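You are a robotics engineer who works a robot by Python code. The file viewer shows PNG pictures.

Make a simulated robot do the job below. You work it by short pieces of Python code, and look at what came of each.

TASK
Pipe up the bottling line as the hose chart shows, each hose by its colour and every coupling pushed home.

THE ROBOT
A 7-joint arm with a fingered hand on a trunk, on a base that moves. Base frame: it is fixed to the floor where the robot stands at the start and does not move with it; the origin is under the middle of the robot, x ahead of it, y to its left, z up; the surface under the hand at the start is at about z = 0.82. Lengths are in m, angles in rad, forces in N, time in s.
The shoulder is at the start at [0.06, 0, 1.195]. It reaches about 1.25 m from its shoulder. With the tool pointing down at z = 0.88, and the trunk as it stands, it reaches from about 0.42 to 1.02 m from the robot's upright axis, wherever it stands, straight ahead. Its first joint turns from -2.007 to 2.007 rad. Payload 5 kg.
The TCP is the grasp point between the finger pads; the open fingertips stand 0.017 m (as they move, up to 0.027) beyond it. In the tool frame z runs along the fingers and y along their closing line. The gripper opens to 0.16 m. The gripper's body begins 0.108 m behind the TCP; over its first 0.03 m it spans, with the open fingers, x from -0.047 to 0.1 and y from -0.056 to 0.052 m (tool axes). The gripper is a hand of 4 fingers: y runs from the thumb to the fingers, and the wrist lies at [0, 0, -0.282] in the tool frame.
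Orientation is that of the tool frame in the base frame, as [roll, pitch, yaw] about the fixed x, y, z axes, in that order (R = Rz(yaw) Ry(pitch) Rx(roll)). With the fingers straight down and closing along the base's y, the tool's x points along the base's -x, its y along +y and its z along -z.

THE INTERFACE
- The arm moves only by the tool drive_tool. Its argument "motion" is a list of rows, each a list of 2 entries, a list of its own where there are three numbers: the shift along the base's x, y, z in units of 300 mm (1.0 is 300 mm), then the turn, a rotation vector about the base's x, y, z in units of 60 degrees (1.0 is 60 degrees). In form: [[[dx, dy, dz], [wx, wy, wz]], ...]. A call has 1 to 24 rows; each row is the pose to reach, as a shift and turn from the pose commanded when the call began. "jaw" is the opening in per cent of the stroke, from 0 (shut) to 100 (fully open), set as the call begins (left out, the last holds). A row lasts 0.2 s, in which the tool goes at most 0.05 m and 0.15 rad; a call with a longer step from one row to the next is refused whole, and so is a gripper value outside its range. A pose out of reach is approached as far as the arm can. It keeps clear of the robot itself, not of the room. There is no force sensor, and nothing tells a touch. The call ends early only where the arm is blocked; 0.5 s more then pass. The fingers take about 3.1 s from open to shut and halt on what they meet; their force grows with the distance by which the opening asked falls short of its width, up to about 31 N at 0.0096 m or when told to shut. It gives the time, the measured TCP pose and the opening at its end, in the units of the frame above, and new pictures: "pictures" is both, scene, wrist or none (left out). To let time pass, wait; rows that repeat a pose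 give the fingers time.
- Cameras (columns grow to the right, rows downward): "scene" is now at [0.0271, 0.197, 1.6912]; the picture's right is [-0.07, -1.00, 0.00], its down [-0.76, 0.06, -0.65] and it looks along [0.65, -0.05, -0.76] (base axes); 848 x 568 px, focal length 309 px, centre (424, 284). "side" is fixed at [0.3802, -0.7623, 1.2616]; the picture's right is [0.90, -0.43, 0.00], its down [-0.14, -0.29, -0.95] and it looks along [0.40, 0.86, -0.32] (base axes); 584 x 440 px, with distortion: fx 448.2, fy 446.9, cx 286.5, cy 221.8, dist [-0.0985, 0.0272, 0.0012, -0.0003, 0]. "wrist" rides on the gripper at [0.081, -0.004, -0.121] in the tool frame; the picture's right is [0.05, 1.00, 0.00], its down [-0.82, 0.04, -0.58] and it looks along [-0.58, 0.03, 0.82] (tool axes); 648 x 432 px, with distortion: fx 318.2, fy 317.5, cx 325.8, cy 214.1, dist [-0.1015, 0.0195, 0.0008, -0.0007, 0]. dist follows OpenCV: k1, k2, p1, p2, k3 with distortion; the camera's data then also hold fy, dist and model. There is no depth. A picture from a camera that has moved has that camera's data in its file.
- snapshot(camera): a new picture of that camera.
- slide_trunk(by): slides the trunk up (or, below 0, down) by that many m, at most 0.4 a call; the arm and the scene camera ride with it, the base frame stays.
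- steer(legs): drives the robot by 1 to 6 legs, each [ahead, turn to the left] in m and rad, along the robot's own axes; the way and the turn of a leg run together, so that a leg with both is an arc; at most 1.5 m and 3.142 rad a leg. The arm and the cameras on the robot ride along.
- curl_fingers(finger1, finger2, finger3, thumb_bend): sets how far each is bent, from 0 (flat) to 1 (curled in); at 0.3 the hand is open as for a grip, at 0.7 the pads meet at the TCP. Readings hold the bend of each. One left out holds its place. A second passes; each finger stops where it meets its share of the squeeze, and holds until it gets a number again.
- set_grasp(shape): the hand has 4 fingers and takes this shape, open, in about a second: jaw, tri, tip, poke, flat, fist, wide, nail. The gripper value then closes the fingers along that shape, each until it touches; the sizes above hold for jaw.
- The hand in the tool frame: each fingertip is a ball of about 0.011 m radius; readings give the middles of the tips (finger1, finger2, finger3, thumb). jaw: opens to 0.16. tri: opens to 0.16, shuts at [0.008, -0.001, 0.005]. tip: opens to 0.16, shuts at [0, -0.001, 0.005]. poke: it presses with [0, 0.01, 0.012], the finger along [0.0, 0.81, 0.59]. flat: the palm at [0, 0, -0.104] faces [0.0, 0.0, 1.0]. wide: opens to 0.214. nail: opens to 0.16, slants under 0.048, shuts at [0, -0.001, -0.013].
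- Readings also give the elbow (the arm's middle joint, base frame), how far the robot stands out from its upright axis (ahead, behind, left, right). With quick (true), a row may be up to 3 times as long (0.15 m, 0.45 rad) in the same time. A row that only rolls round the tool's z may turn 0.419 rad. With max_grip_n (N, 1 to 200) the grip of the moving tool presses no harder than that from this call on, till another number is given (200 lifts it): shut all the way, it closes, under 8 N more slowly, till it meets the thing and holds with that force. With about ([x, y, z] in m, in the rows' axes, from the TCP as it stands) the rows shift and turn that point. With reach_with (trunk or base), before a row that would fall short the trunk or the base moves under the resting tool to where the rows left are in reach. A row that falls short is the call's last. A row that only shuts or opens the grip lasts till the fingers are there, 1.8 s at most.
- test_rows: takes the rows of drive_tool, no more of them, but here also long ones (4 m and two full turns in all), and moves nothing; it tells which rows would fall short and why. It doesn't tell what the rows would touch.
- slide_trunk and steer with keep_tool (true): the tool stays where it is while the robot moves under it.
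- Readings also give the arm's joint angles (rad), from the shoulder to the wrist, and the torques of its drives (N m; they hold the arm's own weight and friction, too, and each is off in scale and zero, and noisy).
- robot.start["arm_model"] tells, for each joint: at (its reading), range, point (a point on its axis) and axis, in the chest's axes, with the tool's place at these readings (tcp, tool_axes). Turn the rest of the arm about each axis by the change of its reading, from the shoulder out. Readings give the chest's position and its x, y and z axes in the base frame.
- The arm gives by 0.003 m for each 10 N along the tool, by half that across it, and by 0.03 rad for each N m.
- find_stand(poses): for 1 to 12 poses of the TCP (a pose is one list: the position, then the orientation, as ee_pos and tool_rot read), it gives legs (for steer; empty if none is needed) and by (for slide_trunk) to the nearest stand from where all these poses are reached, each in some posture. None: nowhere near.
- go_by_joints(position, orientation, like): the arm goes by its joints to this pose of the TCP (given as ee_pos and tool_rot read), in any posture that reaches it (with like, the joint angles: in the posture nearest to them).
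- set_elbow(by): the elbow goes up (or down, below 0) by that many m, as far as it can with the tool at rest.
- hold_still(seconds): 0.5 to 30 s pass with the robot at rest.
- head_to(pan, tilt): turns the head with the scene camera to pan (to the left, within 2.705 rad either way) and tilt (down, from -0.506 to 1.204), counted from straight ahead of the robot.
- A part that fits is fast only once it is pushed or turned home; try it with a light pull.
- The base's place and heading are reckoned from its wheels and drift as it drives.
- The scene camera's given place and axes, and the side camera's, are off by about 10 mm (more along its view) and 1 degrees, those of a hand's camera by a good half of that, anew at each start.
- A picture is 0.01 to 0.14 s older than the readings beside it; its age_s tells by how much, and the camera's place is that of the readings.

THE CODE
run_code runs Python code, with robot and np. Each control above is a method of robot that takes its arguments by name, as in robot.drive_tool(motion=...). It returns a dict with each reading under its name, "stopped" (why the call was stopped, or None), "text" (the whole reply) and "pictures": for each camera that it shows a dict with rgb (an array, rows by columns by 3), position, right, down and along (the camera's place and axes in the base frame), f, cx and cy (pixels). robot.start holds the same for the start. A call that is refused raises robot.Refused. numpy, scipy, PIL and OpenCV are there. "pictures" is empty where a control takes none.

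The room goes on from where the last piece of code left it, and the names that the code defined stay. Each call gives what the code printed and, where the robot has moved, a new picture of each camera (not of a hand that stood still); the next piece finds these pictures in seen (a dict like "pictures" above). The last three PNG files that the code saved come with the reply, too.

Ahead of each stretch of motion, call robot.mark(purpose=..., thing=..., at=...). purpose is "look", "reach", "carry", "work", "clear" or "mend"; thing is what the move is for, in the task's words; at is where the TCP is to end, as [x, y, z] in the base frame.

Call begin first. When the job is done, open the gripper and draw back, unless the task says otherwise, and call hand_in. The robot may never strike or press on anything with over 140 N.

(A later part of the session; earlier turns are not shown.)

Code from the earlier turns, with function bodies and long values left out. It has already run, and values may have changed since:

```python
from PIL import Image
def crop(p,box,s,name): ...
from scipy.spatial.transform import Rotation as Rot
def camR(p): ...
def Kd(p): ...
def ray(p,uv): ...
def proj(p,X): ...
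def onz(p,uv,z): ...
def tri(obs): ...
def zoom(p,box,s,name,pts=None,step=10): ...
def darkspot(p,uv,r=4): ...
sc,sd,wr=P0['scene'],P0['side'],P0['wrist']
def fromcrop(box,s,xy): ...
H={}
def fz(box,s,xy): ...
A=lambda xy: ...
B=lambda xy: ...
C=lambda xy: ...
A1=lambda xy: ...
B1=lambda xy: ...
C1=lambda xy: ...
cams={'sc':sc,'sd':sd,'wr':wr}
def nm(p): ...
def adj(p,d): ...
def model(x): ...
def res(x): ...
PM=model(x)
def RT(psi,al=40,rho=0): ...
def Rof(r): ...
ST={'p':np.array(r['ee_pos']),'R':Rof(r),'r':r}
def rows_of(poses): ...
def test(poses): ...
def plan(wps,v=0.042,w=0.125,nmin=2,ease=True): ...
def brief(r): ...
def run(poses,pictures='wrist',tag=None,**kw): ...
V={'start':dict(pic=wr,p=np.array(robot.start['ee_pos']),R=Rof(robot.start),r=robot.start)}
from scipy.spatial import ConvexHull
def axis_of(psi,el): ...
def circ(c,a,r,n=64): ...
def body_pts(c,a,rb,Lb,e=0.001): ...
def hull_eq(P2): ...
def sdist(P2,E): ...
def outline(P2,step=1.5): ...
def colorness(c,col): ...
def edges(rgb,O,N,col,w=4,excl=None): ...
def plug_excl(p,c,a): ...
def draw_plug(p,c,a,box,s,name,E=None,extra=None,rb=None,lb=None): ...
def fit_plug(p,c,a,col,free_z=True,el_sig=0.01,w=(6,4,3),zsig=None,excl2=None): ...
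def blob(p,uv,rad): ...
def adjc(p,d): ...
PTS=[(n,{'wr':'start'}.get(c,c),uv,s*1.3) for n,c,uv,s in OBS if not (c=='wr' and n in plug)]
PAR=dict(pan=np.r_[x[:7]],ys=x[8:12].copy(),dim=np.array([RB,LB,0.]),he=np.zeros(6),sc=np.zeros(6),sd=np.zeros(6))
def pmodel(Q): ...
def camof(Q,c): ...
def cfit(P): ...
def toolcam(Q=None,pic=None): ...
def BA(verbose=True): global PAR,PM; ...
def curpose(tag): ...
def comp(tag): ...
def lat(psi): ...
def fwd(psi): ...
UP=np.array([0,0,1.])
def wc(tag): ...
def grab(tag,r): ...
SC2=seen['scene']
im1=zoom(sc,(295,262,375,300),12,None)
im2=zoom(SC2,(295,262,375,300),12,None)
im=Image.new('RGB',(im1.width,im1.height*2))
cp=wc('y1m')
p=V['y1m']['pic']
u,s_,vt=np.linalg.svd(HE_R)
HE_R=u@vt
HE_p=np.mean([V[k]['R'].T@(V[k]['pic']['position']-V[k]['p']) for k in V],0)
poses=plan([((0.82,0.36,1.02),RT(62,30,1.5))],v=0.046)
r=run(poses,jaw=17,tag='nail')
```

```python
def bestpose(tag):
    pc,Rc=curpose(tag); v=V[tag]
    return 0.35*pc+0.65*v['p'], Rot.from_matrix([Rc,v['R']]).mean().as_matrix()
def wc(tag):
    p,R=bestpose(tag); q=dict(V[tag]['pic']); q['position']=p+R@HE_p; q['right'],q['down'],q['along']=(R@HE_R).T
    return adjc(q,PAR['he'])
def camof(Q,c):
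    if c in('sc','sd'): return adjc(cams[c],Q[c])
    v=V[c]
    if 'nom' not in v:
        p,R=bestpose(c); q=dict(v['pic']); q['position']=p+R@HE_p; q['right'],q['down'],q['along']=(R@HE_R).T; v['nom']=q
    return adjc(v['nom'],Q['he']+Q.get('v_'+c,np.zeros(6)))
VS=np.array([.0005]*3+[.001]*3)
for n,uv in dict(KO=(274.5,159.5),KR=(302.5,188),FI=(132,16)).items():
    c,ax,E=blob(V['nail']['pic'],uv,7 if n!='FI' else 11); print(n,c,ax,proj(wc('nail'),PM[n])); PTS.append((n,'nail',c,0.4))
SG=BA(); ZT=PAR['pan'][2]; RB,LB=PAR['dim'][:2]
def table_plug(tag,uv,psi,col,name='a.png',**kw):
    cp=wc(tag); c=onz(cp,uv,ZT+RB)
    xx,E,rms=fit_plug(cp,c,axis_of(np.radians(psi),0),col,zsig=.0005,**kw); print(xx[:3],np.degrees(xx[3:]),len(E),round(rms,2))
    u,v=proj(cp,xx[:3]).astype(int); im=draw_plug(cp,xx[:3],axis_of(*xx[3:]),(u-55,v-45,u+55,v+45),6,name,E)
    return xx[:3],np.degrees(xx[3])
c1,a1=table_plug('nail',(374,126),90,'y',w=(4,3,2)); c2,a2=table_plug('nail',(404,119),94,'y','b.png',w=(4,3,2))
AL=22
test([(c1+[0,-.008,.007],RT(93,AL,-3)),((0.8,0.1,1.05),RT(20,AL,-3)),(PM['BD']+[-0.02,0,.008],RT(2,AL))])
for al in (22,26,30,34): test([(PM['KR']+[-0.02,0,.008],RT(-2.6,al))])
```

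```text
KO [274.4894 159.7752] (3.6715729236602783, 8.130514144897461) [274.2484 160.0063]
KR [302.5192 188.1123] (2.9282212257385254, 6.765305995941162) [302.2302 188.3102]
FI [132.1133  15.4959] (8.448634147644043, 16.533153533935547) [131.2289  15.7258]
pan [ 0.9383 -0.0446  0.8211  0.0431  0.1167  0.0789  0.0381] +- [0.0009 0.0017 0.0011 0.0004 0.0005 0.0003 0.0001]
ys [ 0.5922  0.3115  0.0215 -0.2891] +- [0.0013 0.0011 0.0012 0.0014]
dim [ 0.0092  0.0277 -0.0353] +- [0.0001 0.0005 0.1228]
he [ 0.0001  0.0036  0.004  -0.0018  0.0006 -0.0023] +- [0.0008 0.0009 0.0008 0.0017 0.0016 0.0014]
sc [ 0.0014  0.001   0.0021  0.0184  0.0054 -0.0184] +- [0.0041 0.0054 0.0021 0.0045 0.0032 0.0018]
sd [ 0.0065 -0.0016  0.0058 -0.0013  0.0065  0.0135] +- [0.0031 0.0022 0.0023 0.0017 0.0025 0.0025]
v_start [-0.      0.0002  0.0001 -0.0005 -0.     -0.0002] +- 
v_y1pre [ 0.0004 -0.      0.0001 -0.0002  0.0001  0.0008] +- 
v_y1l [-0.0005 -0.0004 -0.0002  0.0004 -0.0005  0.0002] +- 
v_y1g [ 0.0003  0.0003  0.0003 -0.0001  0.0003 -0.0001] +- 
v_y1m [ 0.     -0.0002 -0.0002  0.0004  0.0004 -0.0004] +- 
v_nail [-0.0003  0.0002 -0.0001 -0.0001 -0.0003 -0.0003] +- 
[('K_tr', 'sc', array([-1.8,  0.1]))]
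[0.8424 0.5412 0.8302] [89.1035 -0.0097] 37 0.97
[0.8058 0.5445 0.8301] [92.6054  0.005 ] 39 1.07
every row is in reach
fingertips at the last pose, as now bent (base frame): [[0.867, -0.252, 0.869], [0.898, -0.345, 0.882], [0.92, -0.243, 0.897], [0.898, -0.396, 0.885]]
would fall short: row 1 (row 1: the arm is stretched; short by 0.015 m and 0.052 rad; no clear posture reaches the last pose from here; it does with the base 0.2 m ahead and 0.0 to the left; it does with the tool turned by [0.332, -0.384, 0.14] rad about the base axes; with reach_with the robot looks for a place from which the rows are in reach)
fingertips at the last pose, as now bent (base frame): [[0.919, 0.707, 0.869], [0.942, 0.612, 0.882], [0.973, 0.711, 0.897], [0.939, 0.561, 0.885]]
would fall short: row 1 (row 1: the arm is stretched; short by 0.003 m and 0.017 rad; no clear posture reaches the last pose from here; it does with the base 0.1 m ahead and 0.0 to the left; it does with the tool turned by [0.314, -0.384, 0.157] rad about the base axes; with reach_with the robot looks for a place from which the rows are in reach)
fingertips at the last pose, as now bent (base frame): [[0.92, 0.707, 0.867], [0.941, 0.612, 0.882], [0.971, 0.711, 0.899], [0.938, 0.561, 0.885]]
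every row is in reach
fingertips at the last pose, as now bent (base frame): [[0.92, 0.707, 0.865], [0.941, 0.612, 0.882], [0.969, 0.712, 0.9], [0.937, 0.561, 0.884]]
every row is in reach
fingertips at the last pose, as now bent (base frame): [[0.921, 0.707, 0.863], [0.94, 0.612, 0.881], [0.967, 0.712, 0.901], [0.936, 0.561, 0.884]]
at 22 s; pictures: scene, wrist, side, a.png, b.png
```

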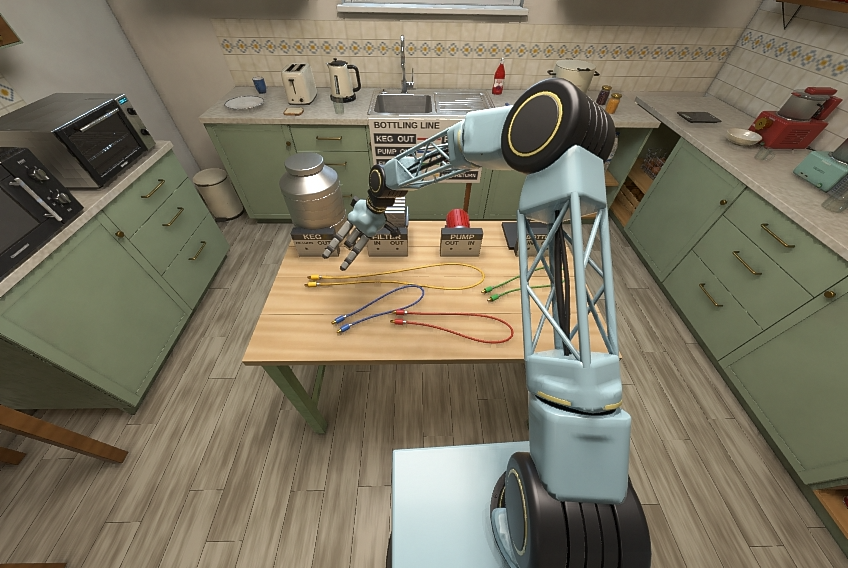

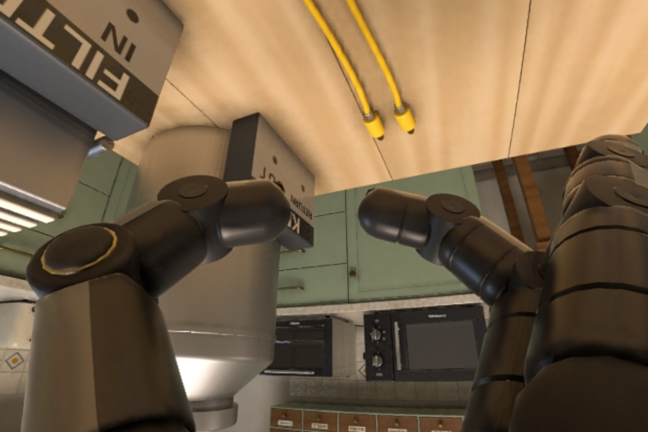

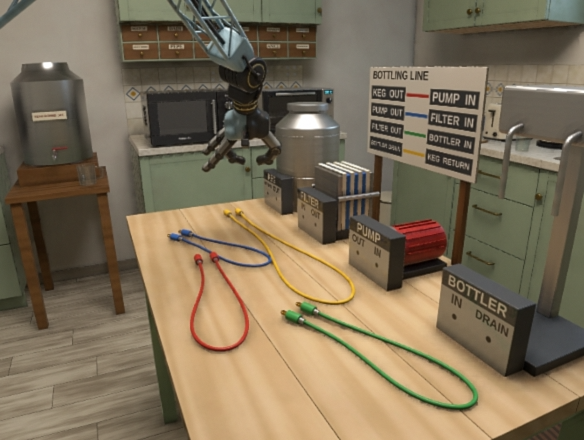

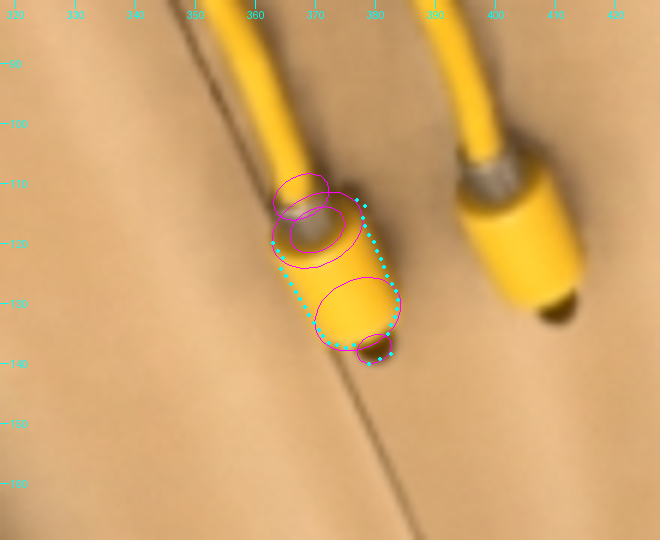

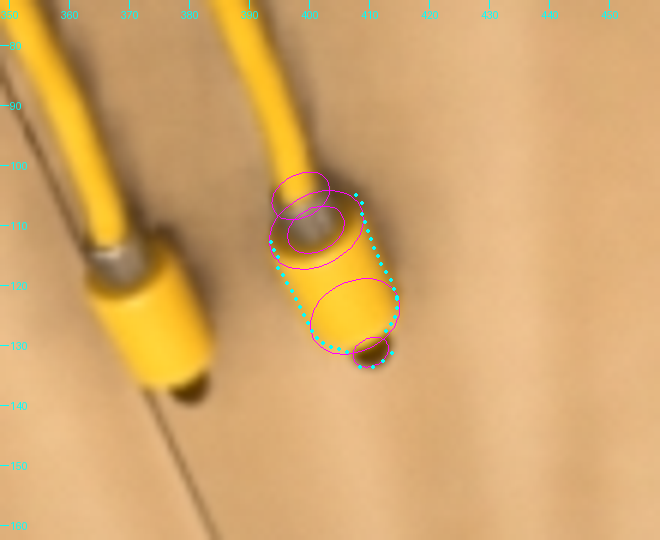

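```python
def plug_excl(p,c,a):
    fer=proj(p,np.vstack([circ(c-a*LB/2,a,0.0065),circ(c-a*(LB/2+.03),a,0.0065)]))
    eq=ConvexHull(fer).equations
    pin=proj(p,np.vstack([circ(c+a*(LB/2+.012),a,0.0045),circ(c+a*(LB/2+.016),a,0.0035)])); eq2=ConvexHull(pin).equations
    return lambda o:(eq[:,:2]@o+eq[:,2]).max()<1.5 or (eq2[:,:2]@o+eq2[:,2]).max()<1.0
c1,a1=table_plug('nail',(374,126),90,'y',None,w=(4,3,2))
AL=25; psi=a1+3; Rg=RT(psi,AL,-3)
pre=c1-0.009*fwd(psi)-0.004*lat(psi); pre[2]=ZT+0.06
robot.mark(purpose="mend",thing="yellow hose coupling",at=list(map(float,pre)))
r=robot.set_grasp(shape='tip'); print(r['fingertips'],r['bend'])
poses=plan([(pre,Rg)],nmin=12); print(len(poses))
r=run(poses,jaw=15,tag='y1pre2'); print(r['bend'])
cp=wc('y1pre2')
c1,a1=table_plug('y1pre2',proj(cp,c1),a1,'y'); c2,a2=table_plug('y1pre2',proj(cp,c2),a2,'y','b.png')
```

```text
[0.8423 0.5401 0.8302] [88.7675  0.0666] 33 0.44
[[0.0308, 0.1192, -0.0098], [-0.0001, 0.0885, 0.0073], [-0.0302, 0.1258, -0.0152], [-0.0005, -0.0882, 0.0058]] [0.05, 0.31, 0.01, 0.32]
12
t 25.9 stopped None pos [0.8466, 0.5301, 0.8807] err mm [-0.  -1.1 -0.4] rot err deg [ 0.02  0.01 -0.08] grip 0.0282
  q [-0.183, 1.25, 0.688, 1.023, -0.367, 0.768, -2.576] tau [-4.23, -48.99, 10.46, -10.39, 0.76, -0.62, -0.18] 
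  tips [[0.0306, 0.1226, -0.0133], [-0.0002, 0.0185, 0.0058], [-0.0305, 0.1234, -0.0135], [-0.0003, -0.0293, 0.003]] chest [0.0003, 0.0006, 1.1949] elbow [0.5311, 0.1104, 1.3166]
[0.02, 0.67, 0.03, 0.61]
[0.8427 0.5395 0.8309] [90.0437 -0.0748] 60 0.19
[0.8061 0.5443 0.8301] [94.0655  0.2256] 59 0.23
at 26 s; pictures: scene, wrist, side, a.png, b.png
```

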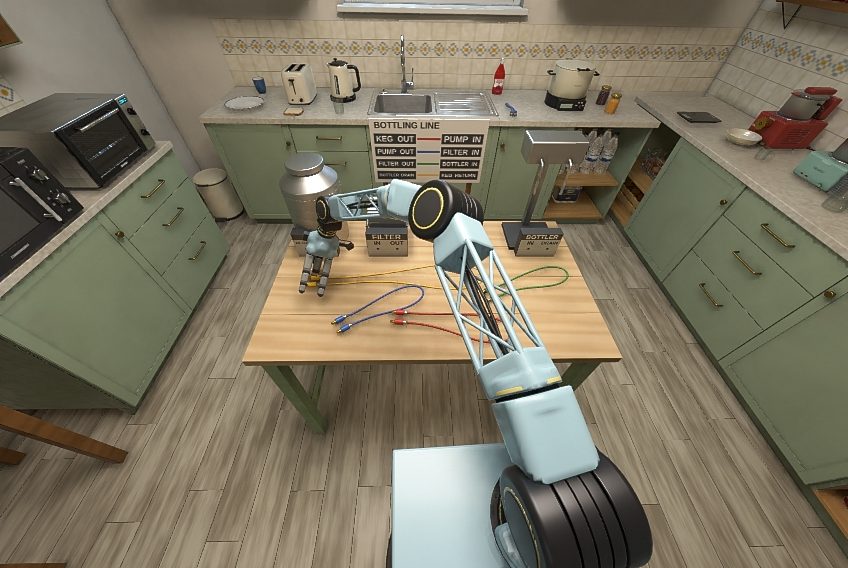

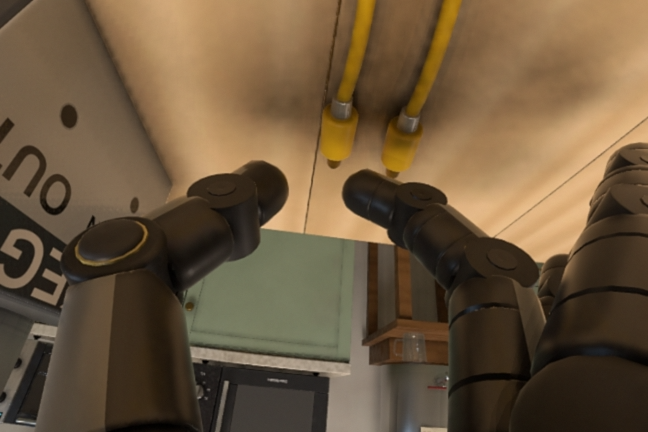

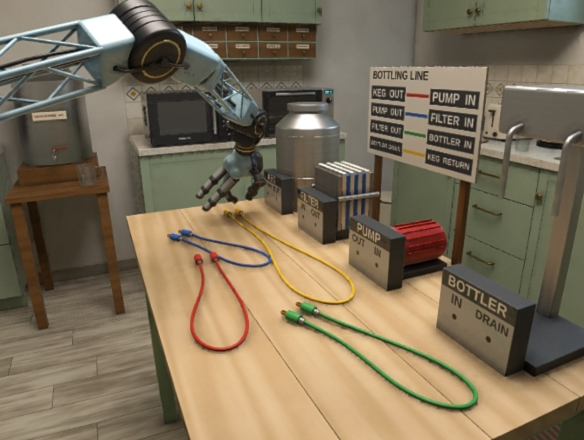

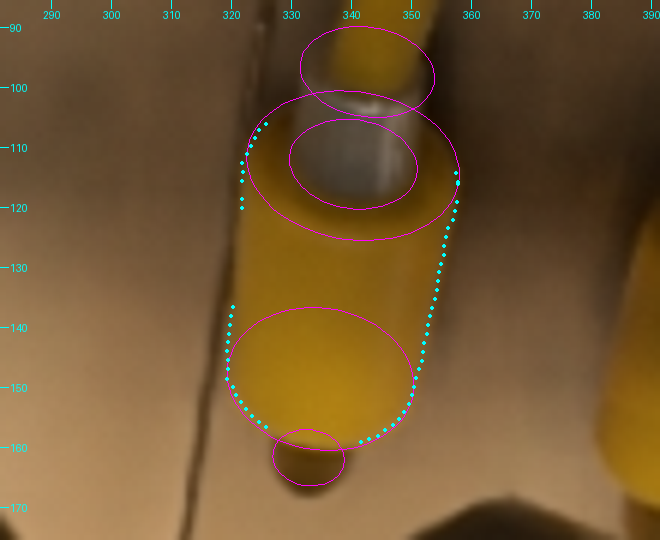

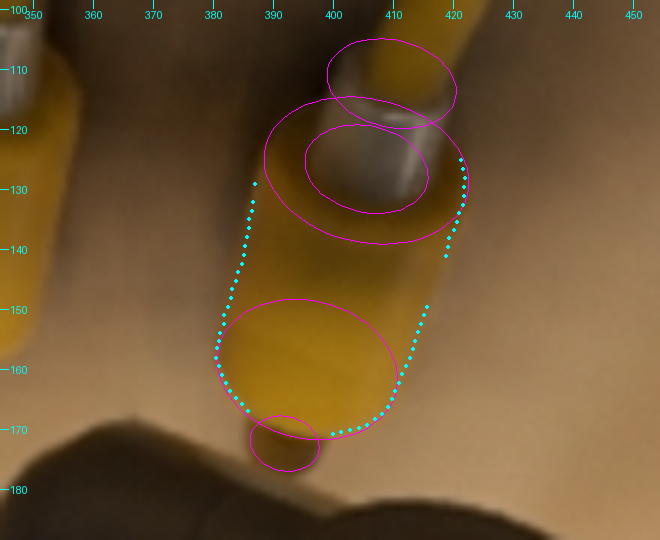

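```python
psi=a1+2; Rg=RT(psi,AL,-1.7)
def tcp_for(F,R): return F-R@np.array(ST['r']['fingertips'][1])
def Fpos(c,a,L,h,ax=-0.005):
    F=c+ax*fwd(a)+L*lat(a); F[2]=ZT+h; return F
poses=[(tcp_for(Fpos(c1,a1,L*1e-3,h*1e-3),Rg),Rg) for L,h in [(17,38),(17,24),(16,20),(12.5,18.5),(9.5,15),(7.5,10.0)]]
robot.mark(purpose="mend",thing="yellow hose coupling",at=list(map(float,poses[-1][0])))
r=run(poses,tag='y1g4'); print(r['bend'])
def pinch_report(tag,c,a,col,name='a.png'):
    cp=wc(tag); xx,E,rms=fit_plug(cp,c,axis_of(np.radians(a),0),col,zsig=.0007,w=(8,5,3)); a=np.degrees(xx[3]); print(xx[:3],np.degrees(xx[3:]),len(E),round(rms,2))
    draw_plug(cp,xx[:3],axis_of(*xx[3:]),(250,130,450,250),7,name,E)
    pc,Rc=bestpose(tag); tips=np.array(V[tag]['r']['fingertips'])@Rc.T+pc
    print(np.round((tips-xx[:3])@np.stack([fwd(a),lat(a),UP],1)*1e3,1), tips[:,2]-ZT); return xx[:3],a
c1,a1=pinch_report('y1g4',c1-0.0125*lat(a1),a1,'y')
```

```text
t 27.6 stopped None pos [0.8531, 0.5322, 0.8414] err mm [-0.5 -0.3  4.6] rot err deg [ 0.17 -0.04  0.11] grip 0.0236
  q [-0.201, 1.335, 0.695, 0.93, -0.367, 0.799, -2.616] tau [-4.33, -45.0, 8.12, -8.84, 0.06, -0.69, -0.23] 
  tips [[0.0299, 0.1173, -0.0081], [0.0002, 0.0228, 0.0067], [-0.0307, 0.1253, -0.0151], [0.0, -0.0238, 0.0043]] chest [-0.0001, 0.0004, 1.1951] elbow [0.5362, 0.1235, 1.2787]
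[0.07, 0.64, 0.01, 0.65]
[0.8493 0.5397 0.8309] [87.9352 -0.1767] 66 0.39
[[-45.9 110.5   1.1]
 [ -5.8  18.7   3.3]
 [  5.1 123.3  33.1]
 [ -3.2 -27.7   7. ]] [0.0109 0.0131 0.0428 0.0167]
at 28 s; pictures: scene, wrist, side, a.png
```

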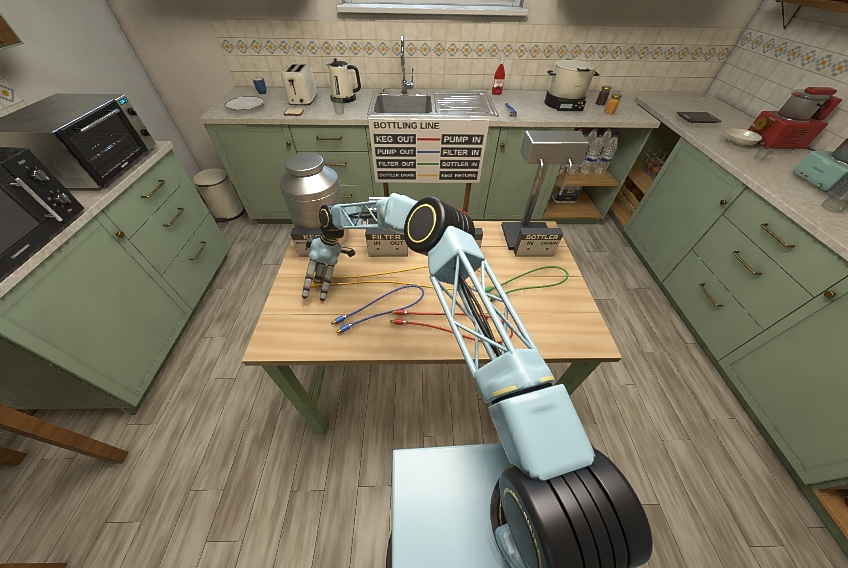

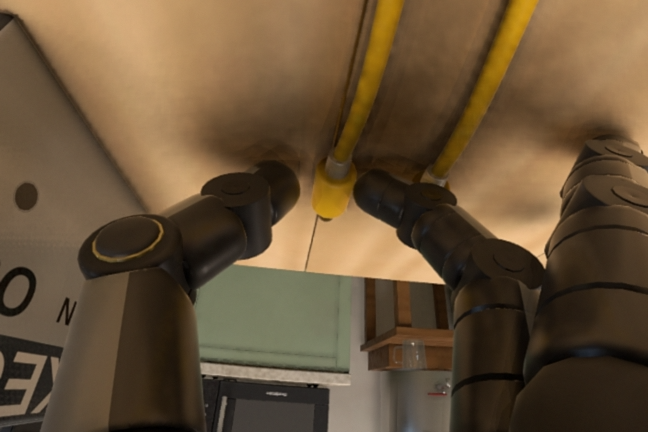

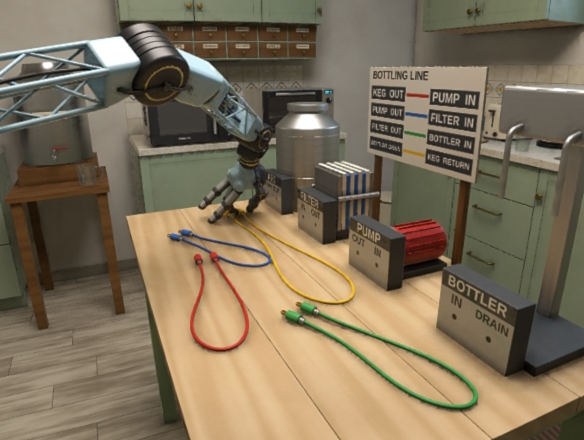

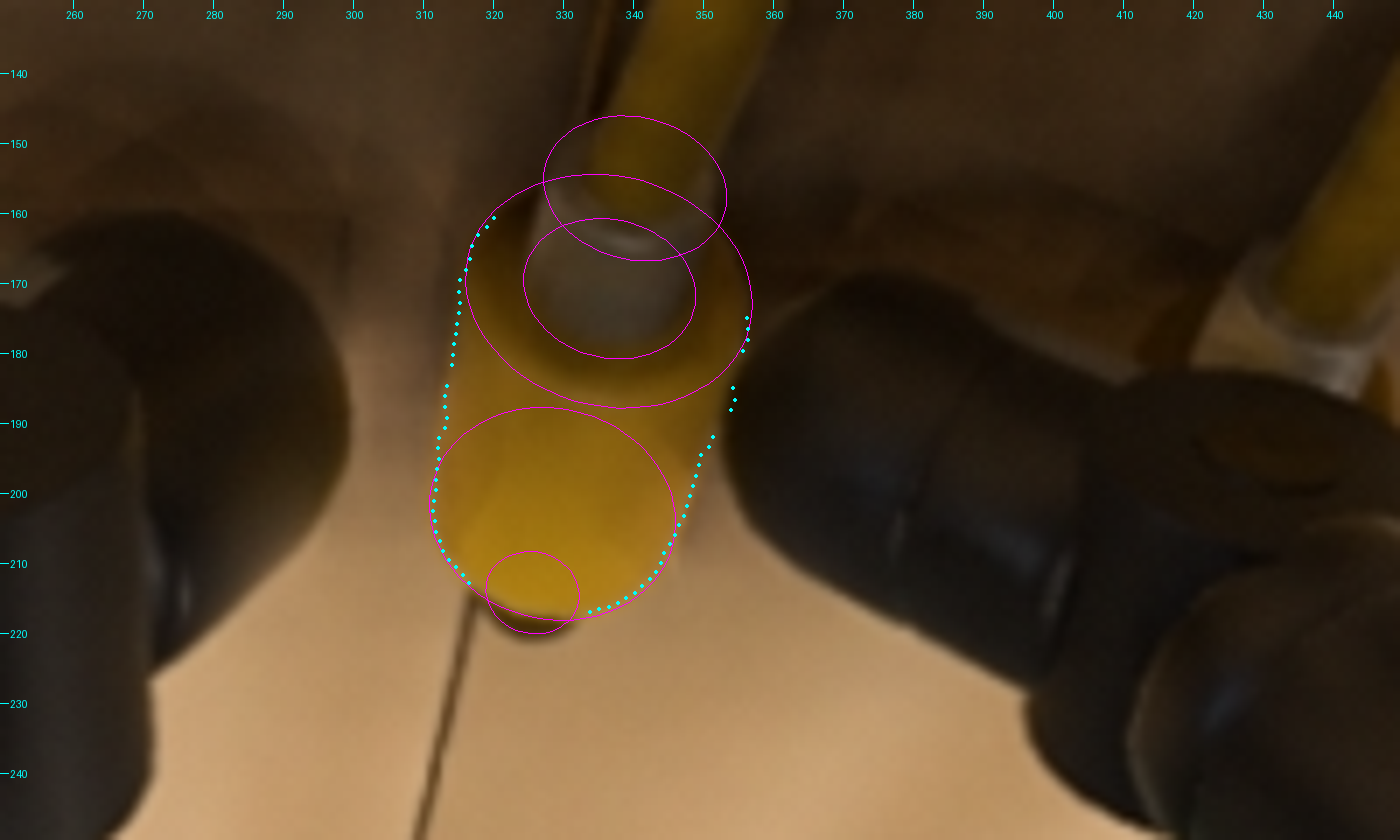

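```python
r=robot.curl_fingers(finger1=0,finger3=0); brief(r); print(r['bend']); ST['r']=r
pg=ST['p']-0.0055*lat(psi)
r=run([(ST['p']-0.003*lat(psi)+.002*UP,Rg),(pg,Rg)],tag='y1g5'); print(r['bend'])
c1,a1=pinch_report('y1g5',c1-0.005*lat(a1),a1,'y')
```

```text
t 28.5 stopped None pos [0.853, 0.5322, 0.8412] err mm [-0.6 -0.3  4.4] rot err deg [0.15 0.27 0.31] grip 0.1405
  q [-0.201, 1.337, 0.695, 0.929, -0.365, 0.801, -2.616] tau [-3.94, -44.66, 7.75, -10.29, -0.2, -0.65, -0.42] 
  tips [[0.0302, 0.1257, -0.0162], [0.0002, 0.0228, 0.0067], [-0.0301, 0.1262, -0.0163], [0.0002, -0.0253, 0.004]] chest [-0.0002, 0.0003, 1.1949] elbow [0.5387, 0.1236, 1.2797]
[0.0, 0.64, 0.0, 0.63]
t 29.3 stopped None pos [0.8572, 0.5337, 0.8394] err mm [-1.9  1.   2.6] rot err deg [0.32 0.28 0.2 ] grip 0.1405
  q [-0.204, 1.347, 0.698, 0.901, -0.363, 0.819, -2.623] tau [-3.3, -43.57, 7.23, -9.49, -0.23, -0.99, -0.29] 
  tips [[0.0302, 0.1257, -0.0162], [-0.0002, 0.0255, 0.0059], [-0.0301, 0.1262, -0.0163], [0.0002, -0.0253, 0.004]] chest [-0.0003, 0.0003, 1.195] elbow [0.5371, 0.1295, 1.2734]
[0.0, 0.63, 0.0, 0.63]
[0.8527 0.54   0.83  ] [86.5012 -0.1474] 76 0.32
[[-52.4 116.3   8.4]
 [ -5.7  20.1   4. ]
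 [  1.7 122.9  34.3]
 [ -1.9 -30.5   6.8]] [0.0173 0.0129 0.0432 0.0158]
at 29 s; pictures: scene, wrist, side, a.png
```

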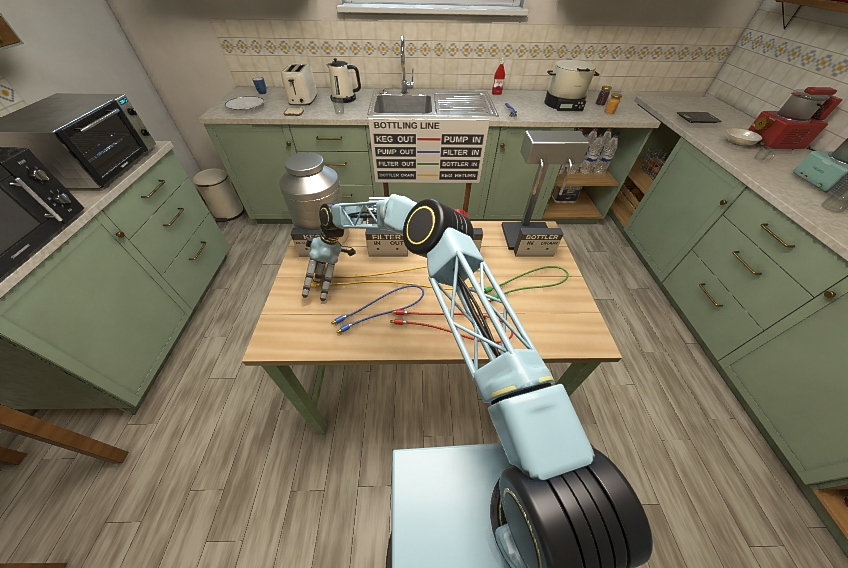

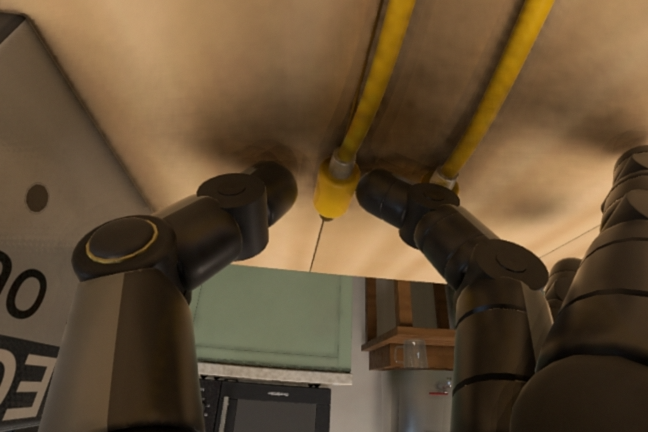

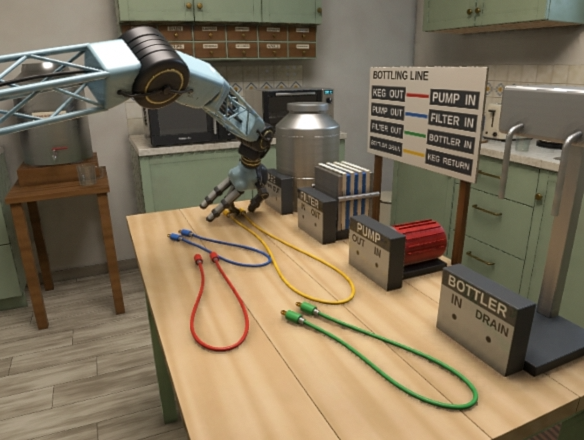

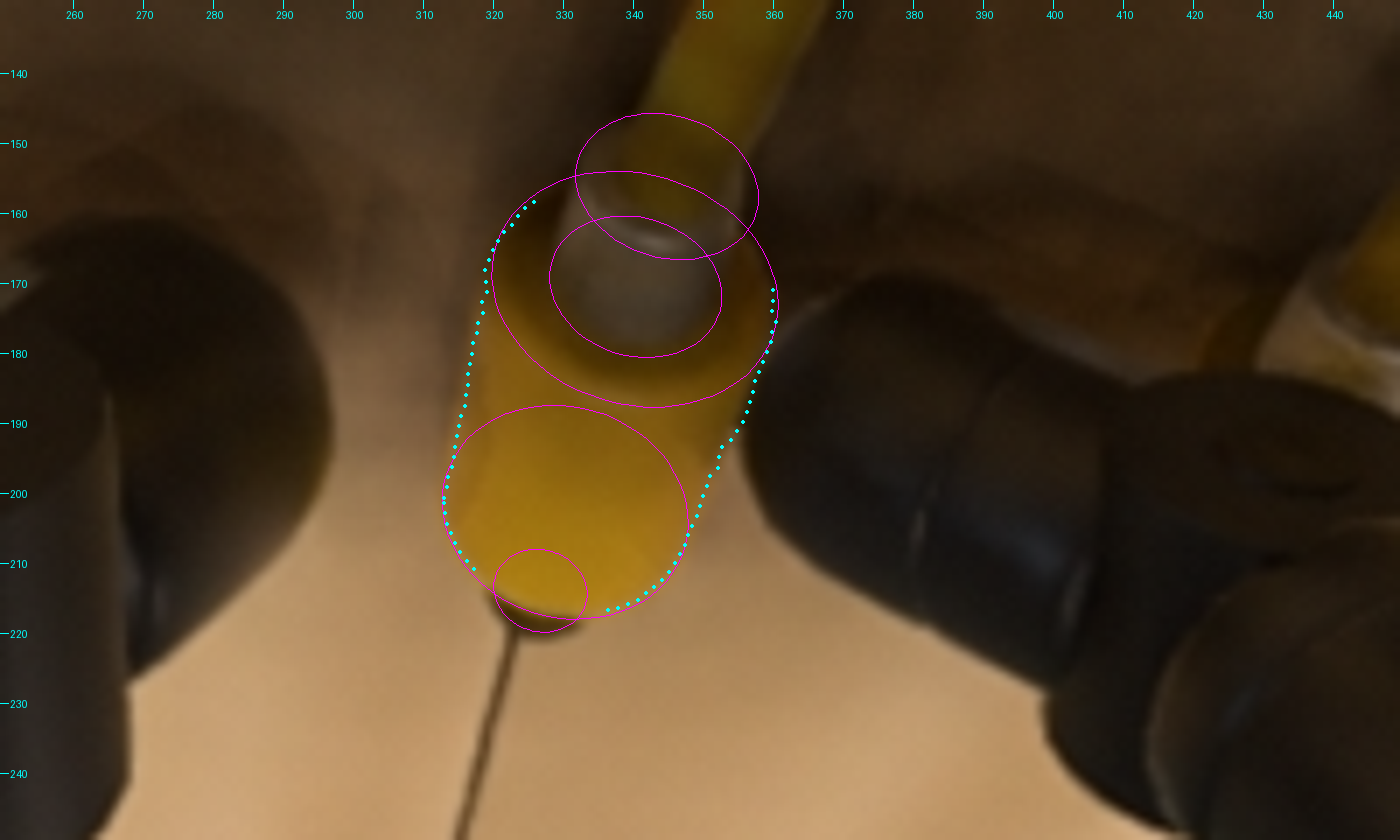

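```python
psi=a1+3.5; Rg=RT(psi,AL,-1.7)
pg=ST['p']+0.0045*lat(psi)+0.0017*UP-0.0015*fwd(psi)
r=run([(pg,Rg),(pg,Rg)],jaw=0,max_grip_n=8,tag='y1c3'); print(r['bend'],r['shape'])
def strip(tags,name='a.png',box=(280,140,370,235),s=6):
    ims=[zoom(V[t]['pic'],box,s,None) for t in tags]
    im=Image.new('RGB',(sum(i.width for i in ims),ims[0].height))
    for k,i in enumerate(ims): im.paste(i,(k*i.width,0))
    im.save(name)
strip(['y1g5','y1c3'])
```

```text
t 30.2 stopped None pos [0.8536, 0.5316, 0.8404] err mm [-1.   0.4  1.9] rot err deg [ 0.23 -0.25  0.11] grip 0.0164
  q [-0.199, 1.323, 0.682, 0.955, -0.365, 0.77, -2.578] tau [-3.27, -47.39, 9.15, -9.83, 0.09, -0.56, -0.27] 
  tips [[0.0301, 0.1244, -0.0152], [-0.0004, 0.019, 0.0053], [-0.0305, 0.1246, -0.0148], [0.0005, -0.0188, 0.0043]] chest [-0.0, 0.0004, 1.1949] elbow [0.5368, 0.1232, 1.2849]
[0.01, 0.66, 0.01, 0.66] tip
at 30 s; pictures: scene, wrist, side, a.png
```

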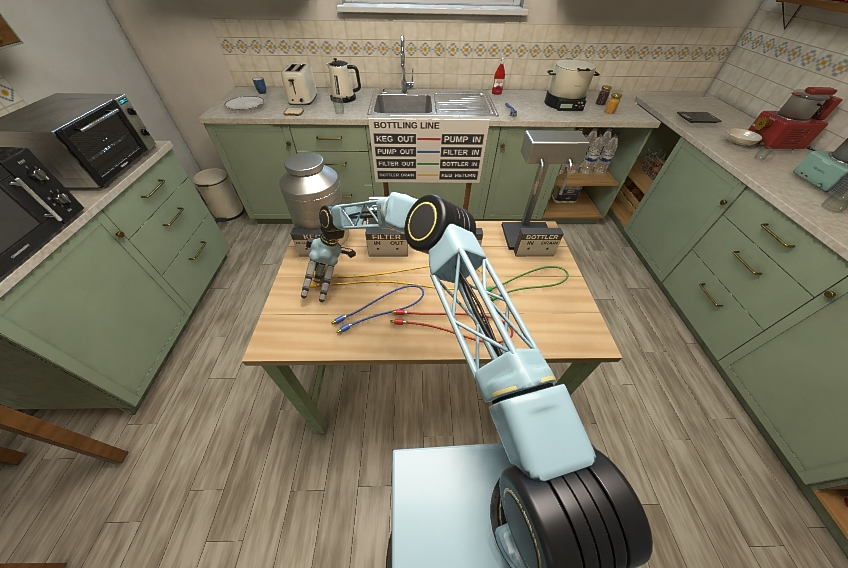

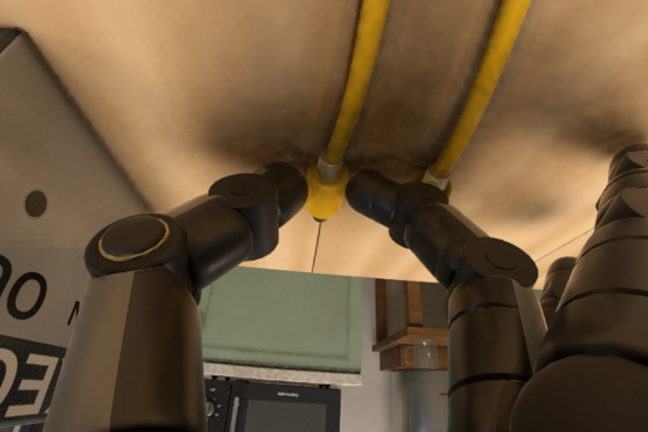

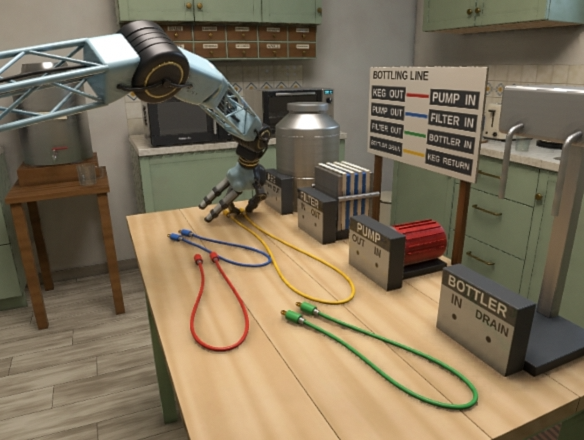

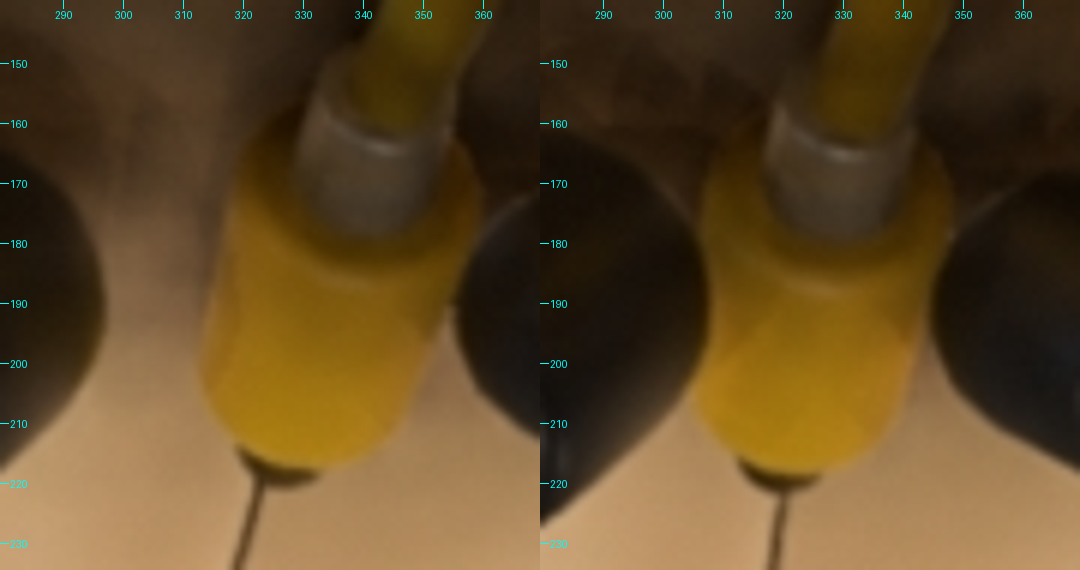

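```python
robot.mark(purpose="carry",thing="yellow hose coupling",at=[0.85,0.525,0.90])
p0=ST['p'].copy()
r=run([(p0+h*UP+np.array([0,-0.1*h,0]),Rg) for h in (0.0,0.005,.013,.025,.04,.06)],tag='y1l2'); print(r['bend'])
strip(['y1c3','y1l2'])
```

```text
t 31.9 stopped None pos [0.8551, 0.5245, 0.8993] err mm [ 0.5 -0.7  0.8] rot err deg [ 0.23 -0.25  0.17] grip 0.0
  q [-0.175, 1.239, 0.696, 1.0, -0.356, 0.806, -2.559] tau [-4.03, -49.68, 11.93, -12.15, 0.63, -0.56, -0.33] 
  tips [[0.0302, 0.1249, -0.0139], [0.0001, 0.0097, 0.0059], [-0.0307, 0.1241, -0.0139], [0.0005, -0.0116, 0.0038]] chest [0.0004, 0.0006, 1.1949] elbow [0.5292, 0.111, 1.3253]
[0.01, 0.7, 0.02, 0.7]
at 32 s; pictures: scene, wrist, side, a.png
```

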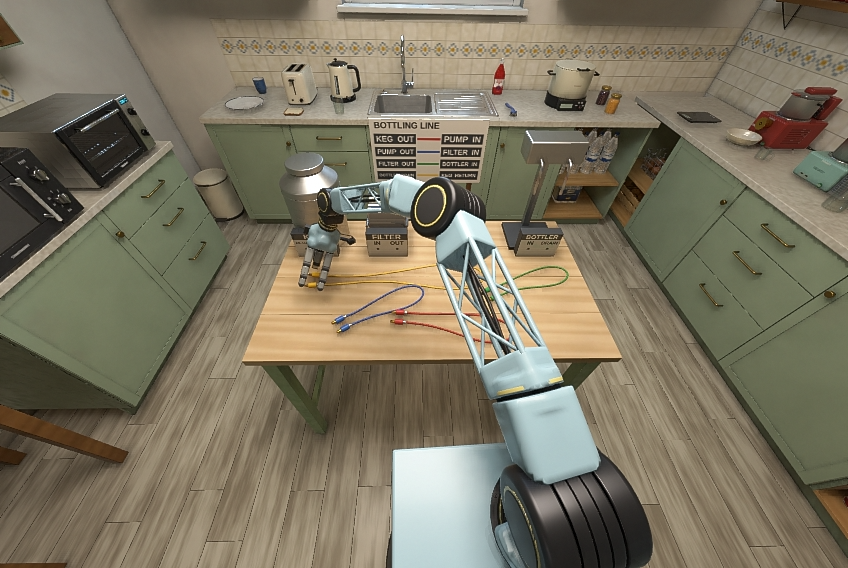

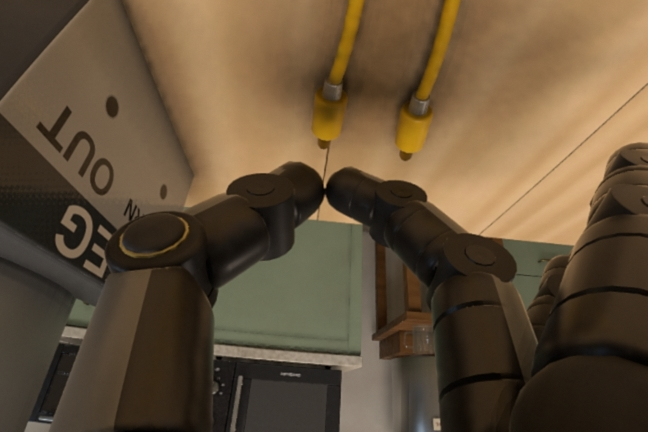

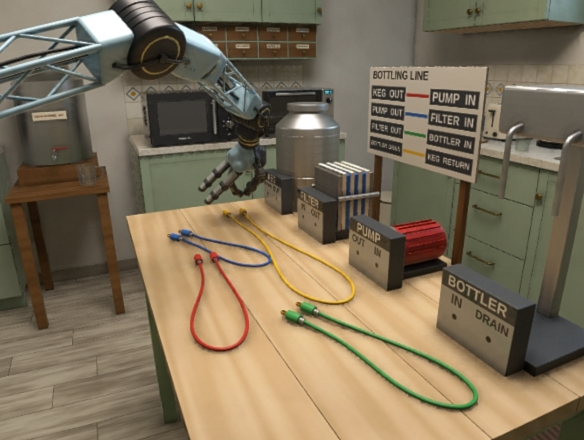

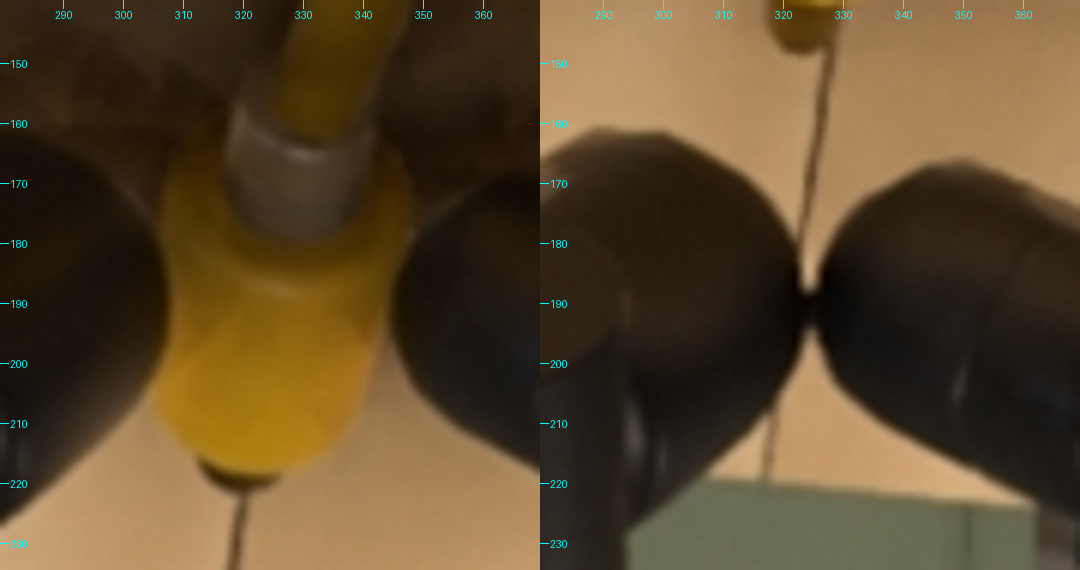

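```python
c1,a1=table_plug('y1l2',(329,117),88,'y'); c2,a2=table_plug('y1l2',(414,129),94,'y','b.png')
print('spacing',(c2-c1)@lat(a1),(c2-c1)@fwd(a1))
for t in ['y1g','y1c','y1g2','y1g3','y1c2','y1g4','y1g5','y1c3']:
    pc,Rc=bestpose(t); tips=np.array(V[t]['r']['fingertips'])@Rc.T+pc; print(t,round(pc[2]-ZT,4),np.round((tips[:,2]-ZT)*1e3,1))
```

```text
[0.8566 0.5403 0.8293] [86.0651  0.0945] 72 0.22
[0.8038 0.5453 0.8295] [95.2766 -0.0514] 66 0.33
spacing 0.05303625019655487 0.0014176991235459544
y1g 0.0181 [12.8 13.5 52.2 14.4]
y1c 0.0183 [ 8.6 14.  45.2 15.4]
y1g2 0.0174 [ 7.9 13.9 42.7 14.2]
y1g3 0.0169 [12.  13.2 50.9 15. ]
y1c2 0.0175 [12.6 15.1 51.6 14.4]
y1g4 0.0199 [10.9 13.1 42.8 16.7]
y1g5 0.0188 [17.3 12.9 43.2 15.8]
y1c3 0.0191 [15.9 13.9 41.4 15.6]
at 32 s; pictures: a.png, b.png
```

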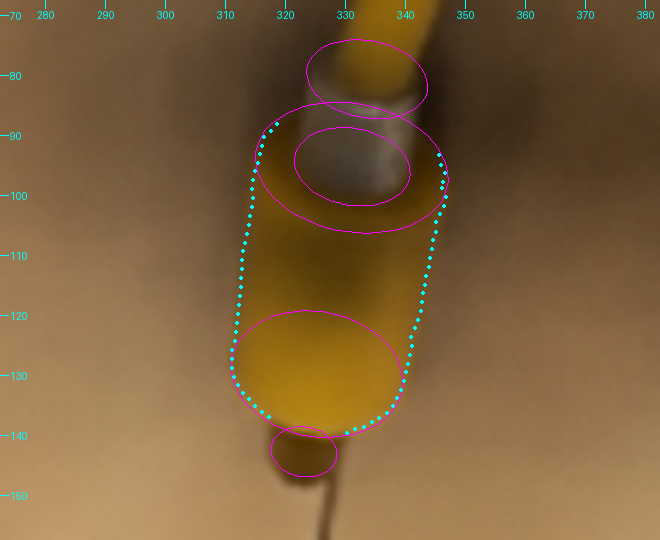

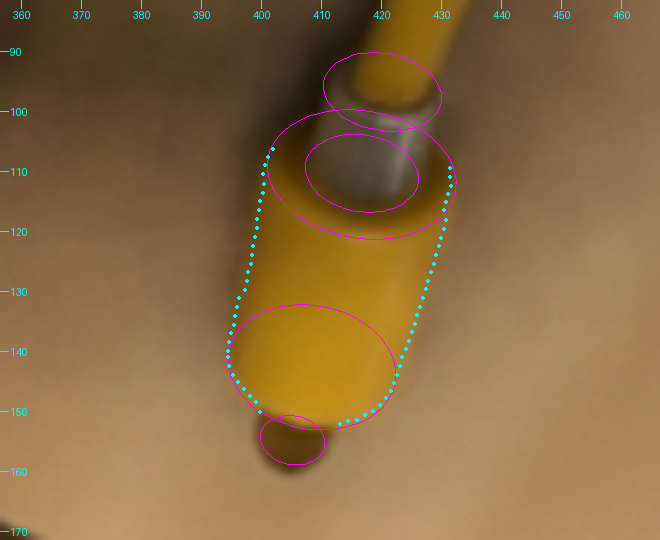

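```python
AL=38; psi=a1+2; Rg=RT(psi,AL,0.3)
g=c1-0.0075*fwd(psi)+0.0*lat(psi); g[2]=ZT+0.0168
robot.mark(purpose="mend",thing="yellow hose coupling",at=list(map(float,g)))
poses=plan([(g+0.025*UP,Rg)],nmin=3,ease=False)+[(g+0.01*UP,Rg),(g+.002*UP,Rg),(g,Rg)]
r=run(poses,jaw=17,max_grip_n=200,tag='y1g6'); print(r['bend'])
c1,a1=pinch_report('y1g6',c1,a1,'y')
```

```text
t 33.3 stopped None pos [0.8564, 0.5323, 0.8393] err mm [ 0.1 -0.5  1.4] rot err deg [-0.07 -0.09 -0.09] grip 0.0271
  q [-0.063, 1.388, 0.838, 1.028, -0.29, 0.653, -2.702] tau [-4.03, -47.58, 13.59, -6.98, 0.6, -0.47, -0.15] 
  tips [[0.0297, 0.1248, -0.014], [-0.0004, 0.0241, 0.0058], [-0.0294, 0.1254, -0.0151], [-0.0003, -0.0258, 0.0043]] chest [0.0003, 0.0006, 1.195] elbow [0.5517, 0.0615, 1.2542]
[0.01, 0.63, 0.01, 0.63]
[0.8559 0.537  0.8289] [86.2662 -0.7956] 76 0.17
[[-40.3 123.2   3.4]
 [ -1.4  23.6   6. ]
 [  5.6 125.   40.7]
 [ -0.9 -26.3   6.9]] [0.0112 0.0137 0.0485 0.0146]
at 33 s; pictures: scene, wrist, side, a.png
```

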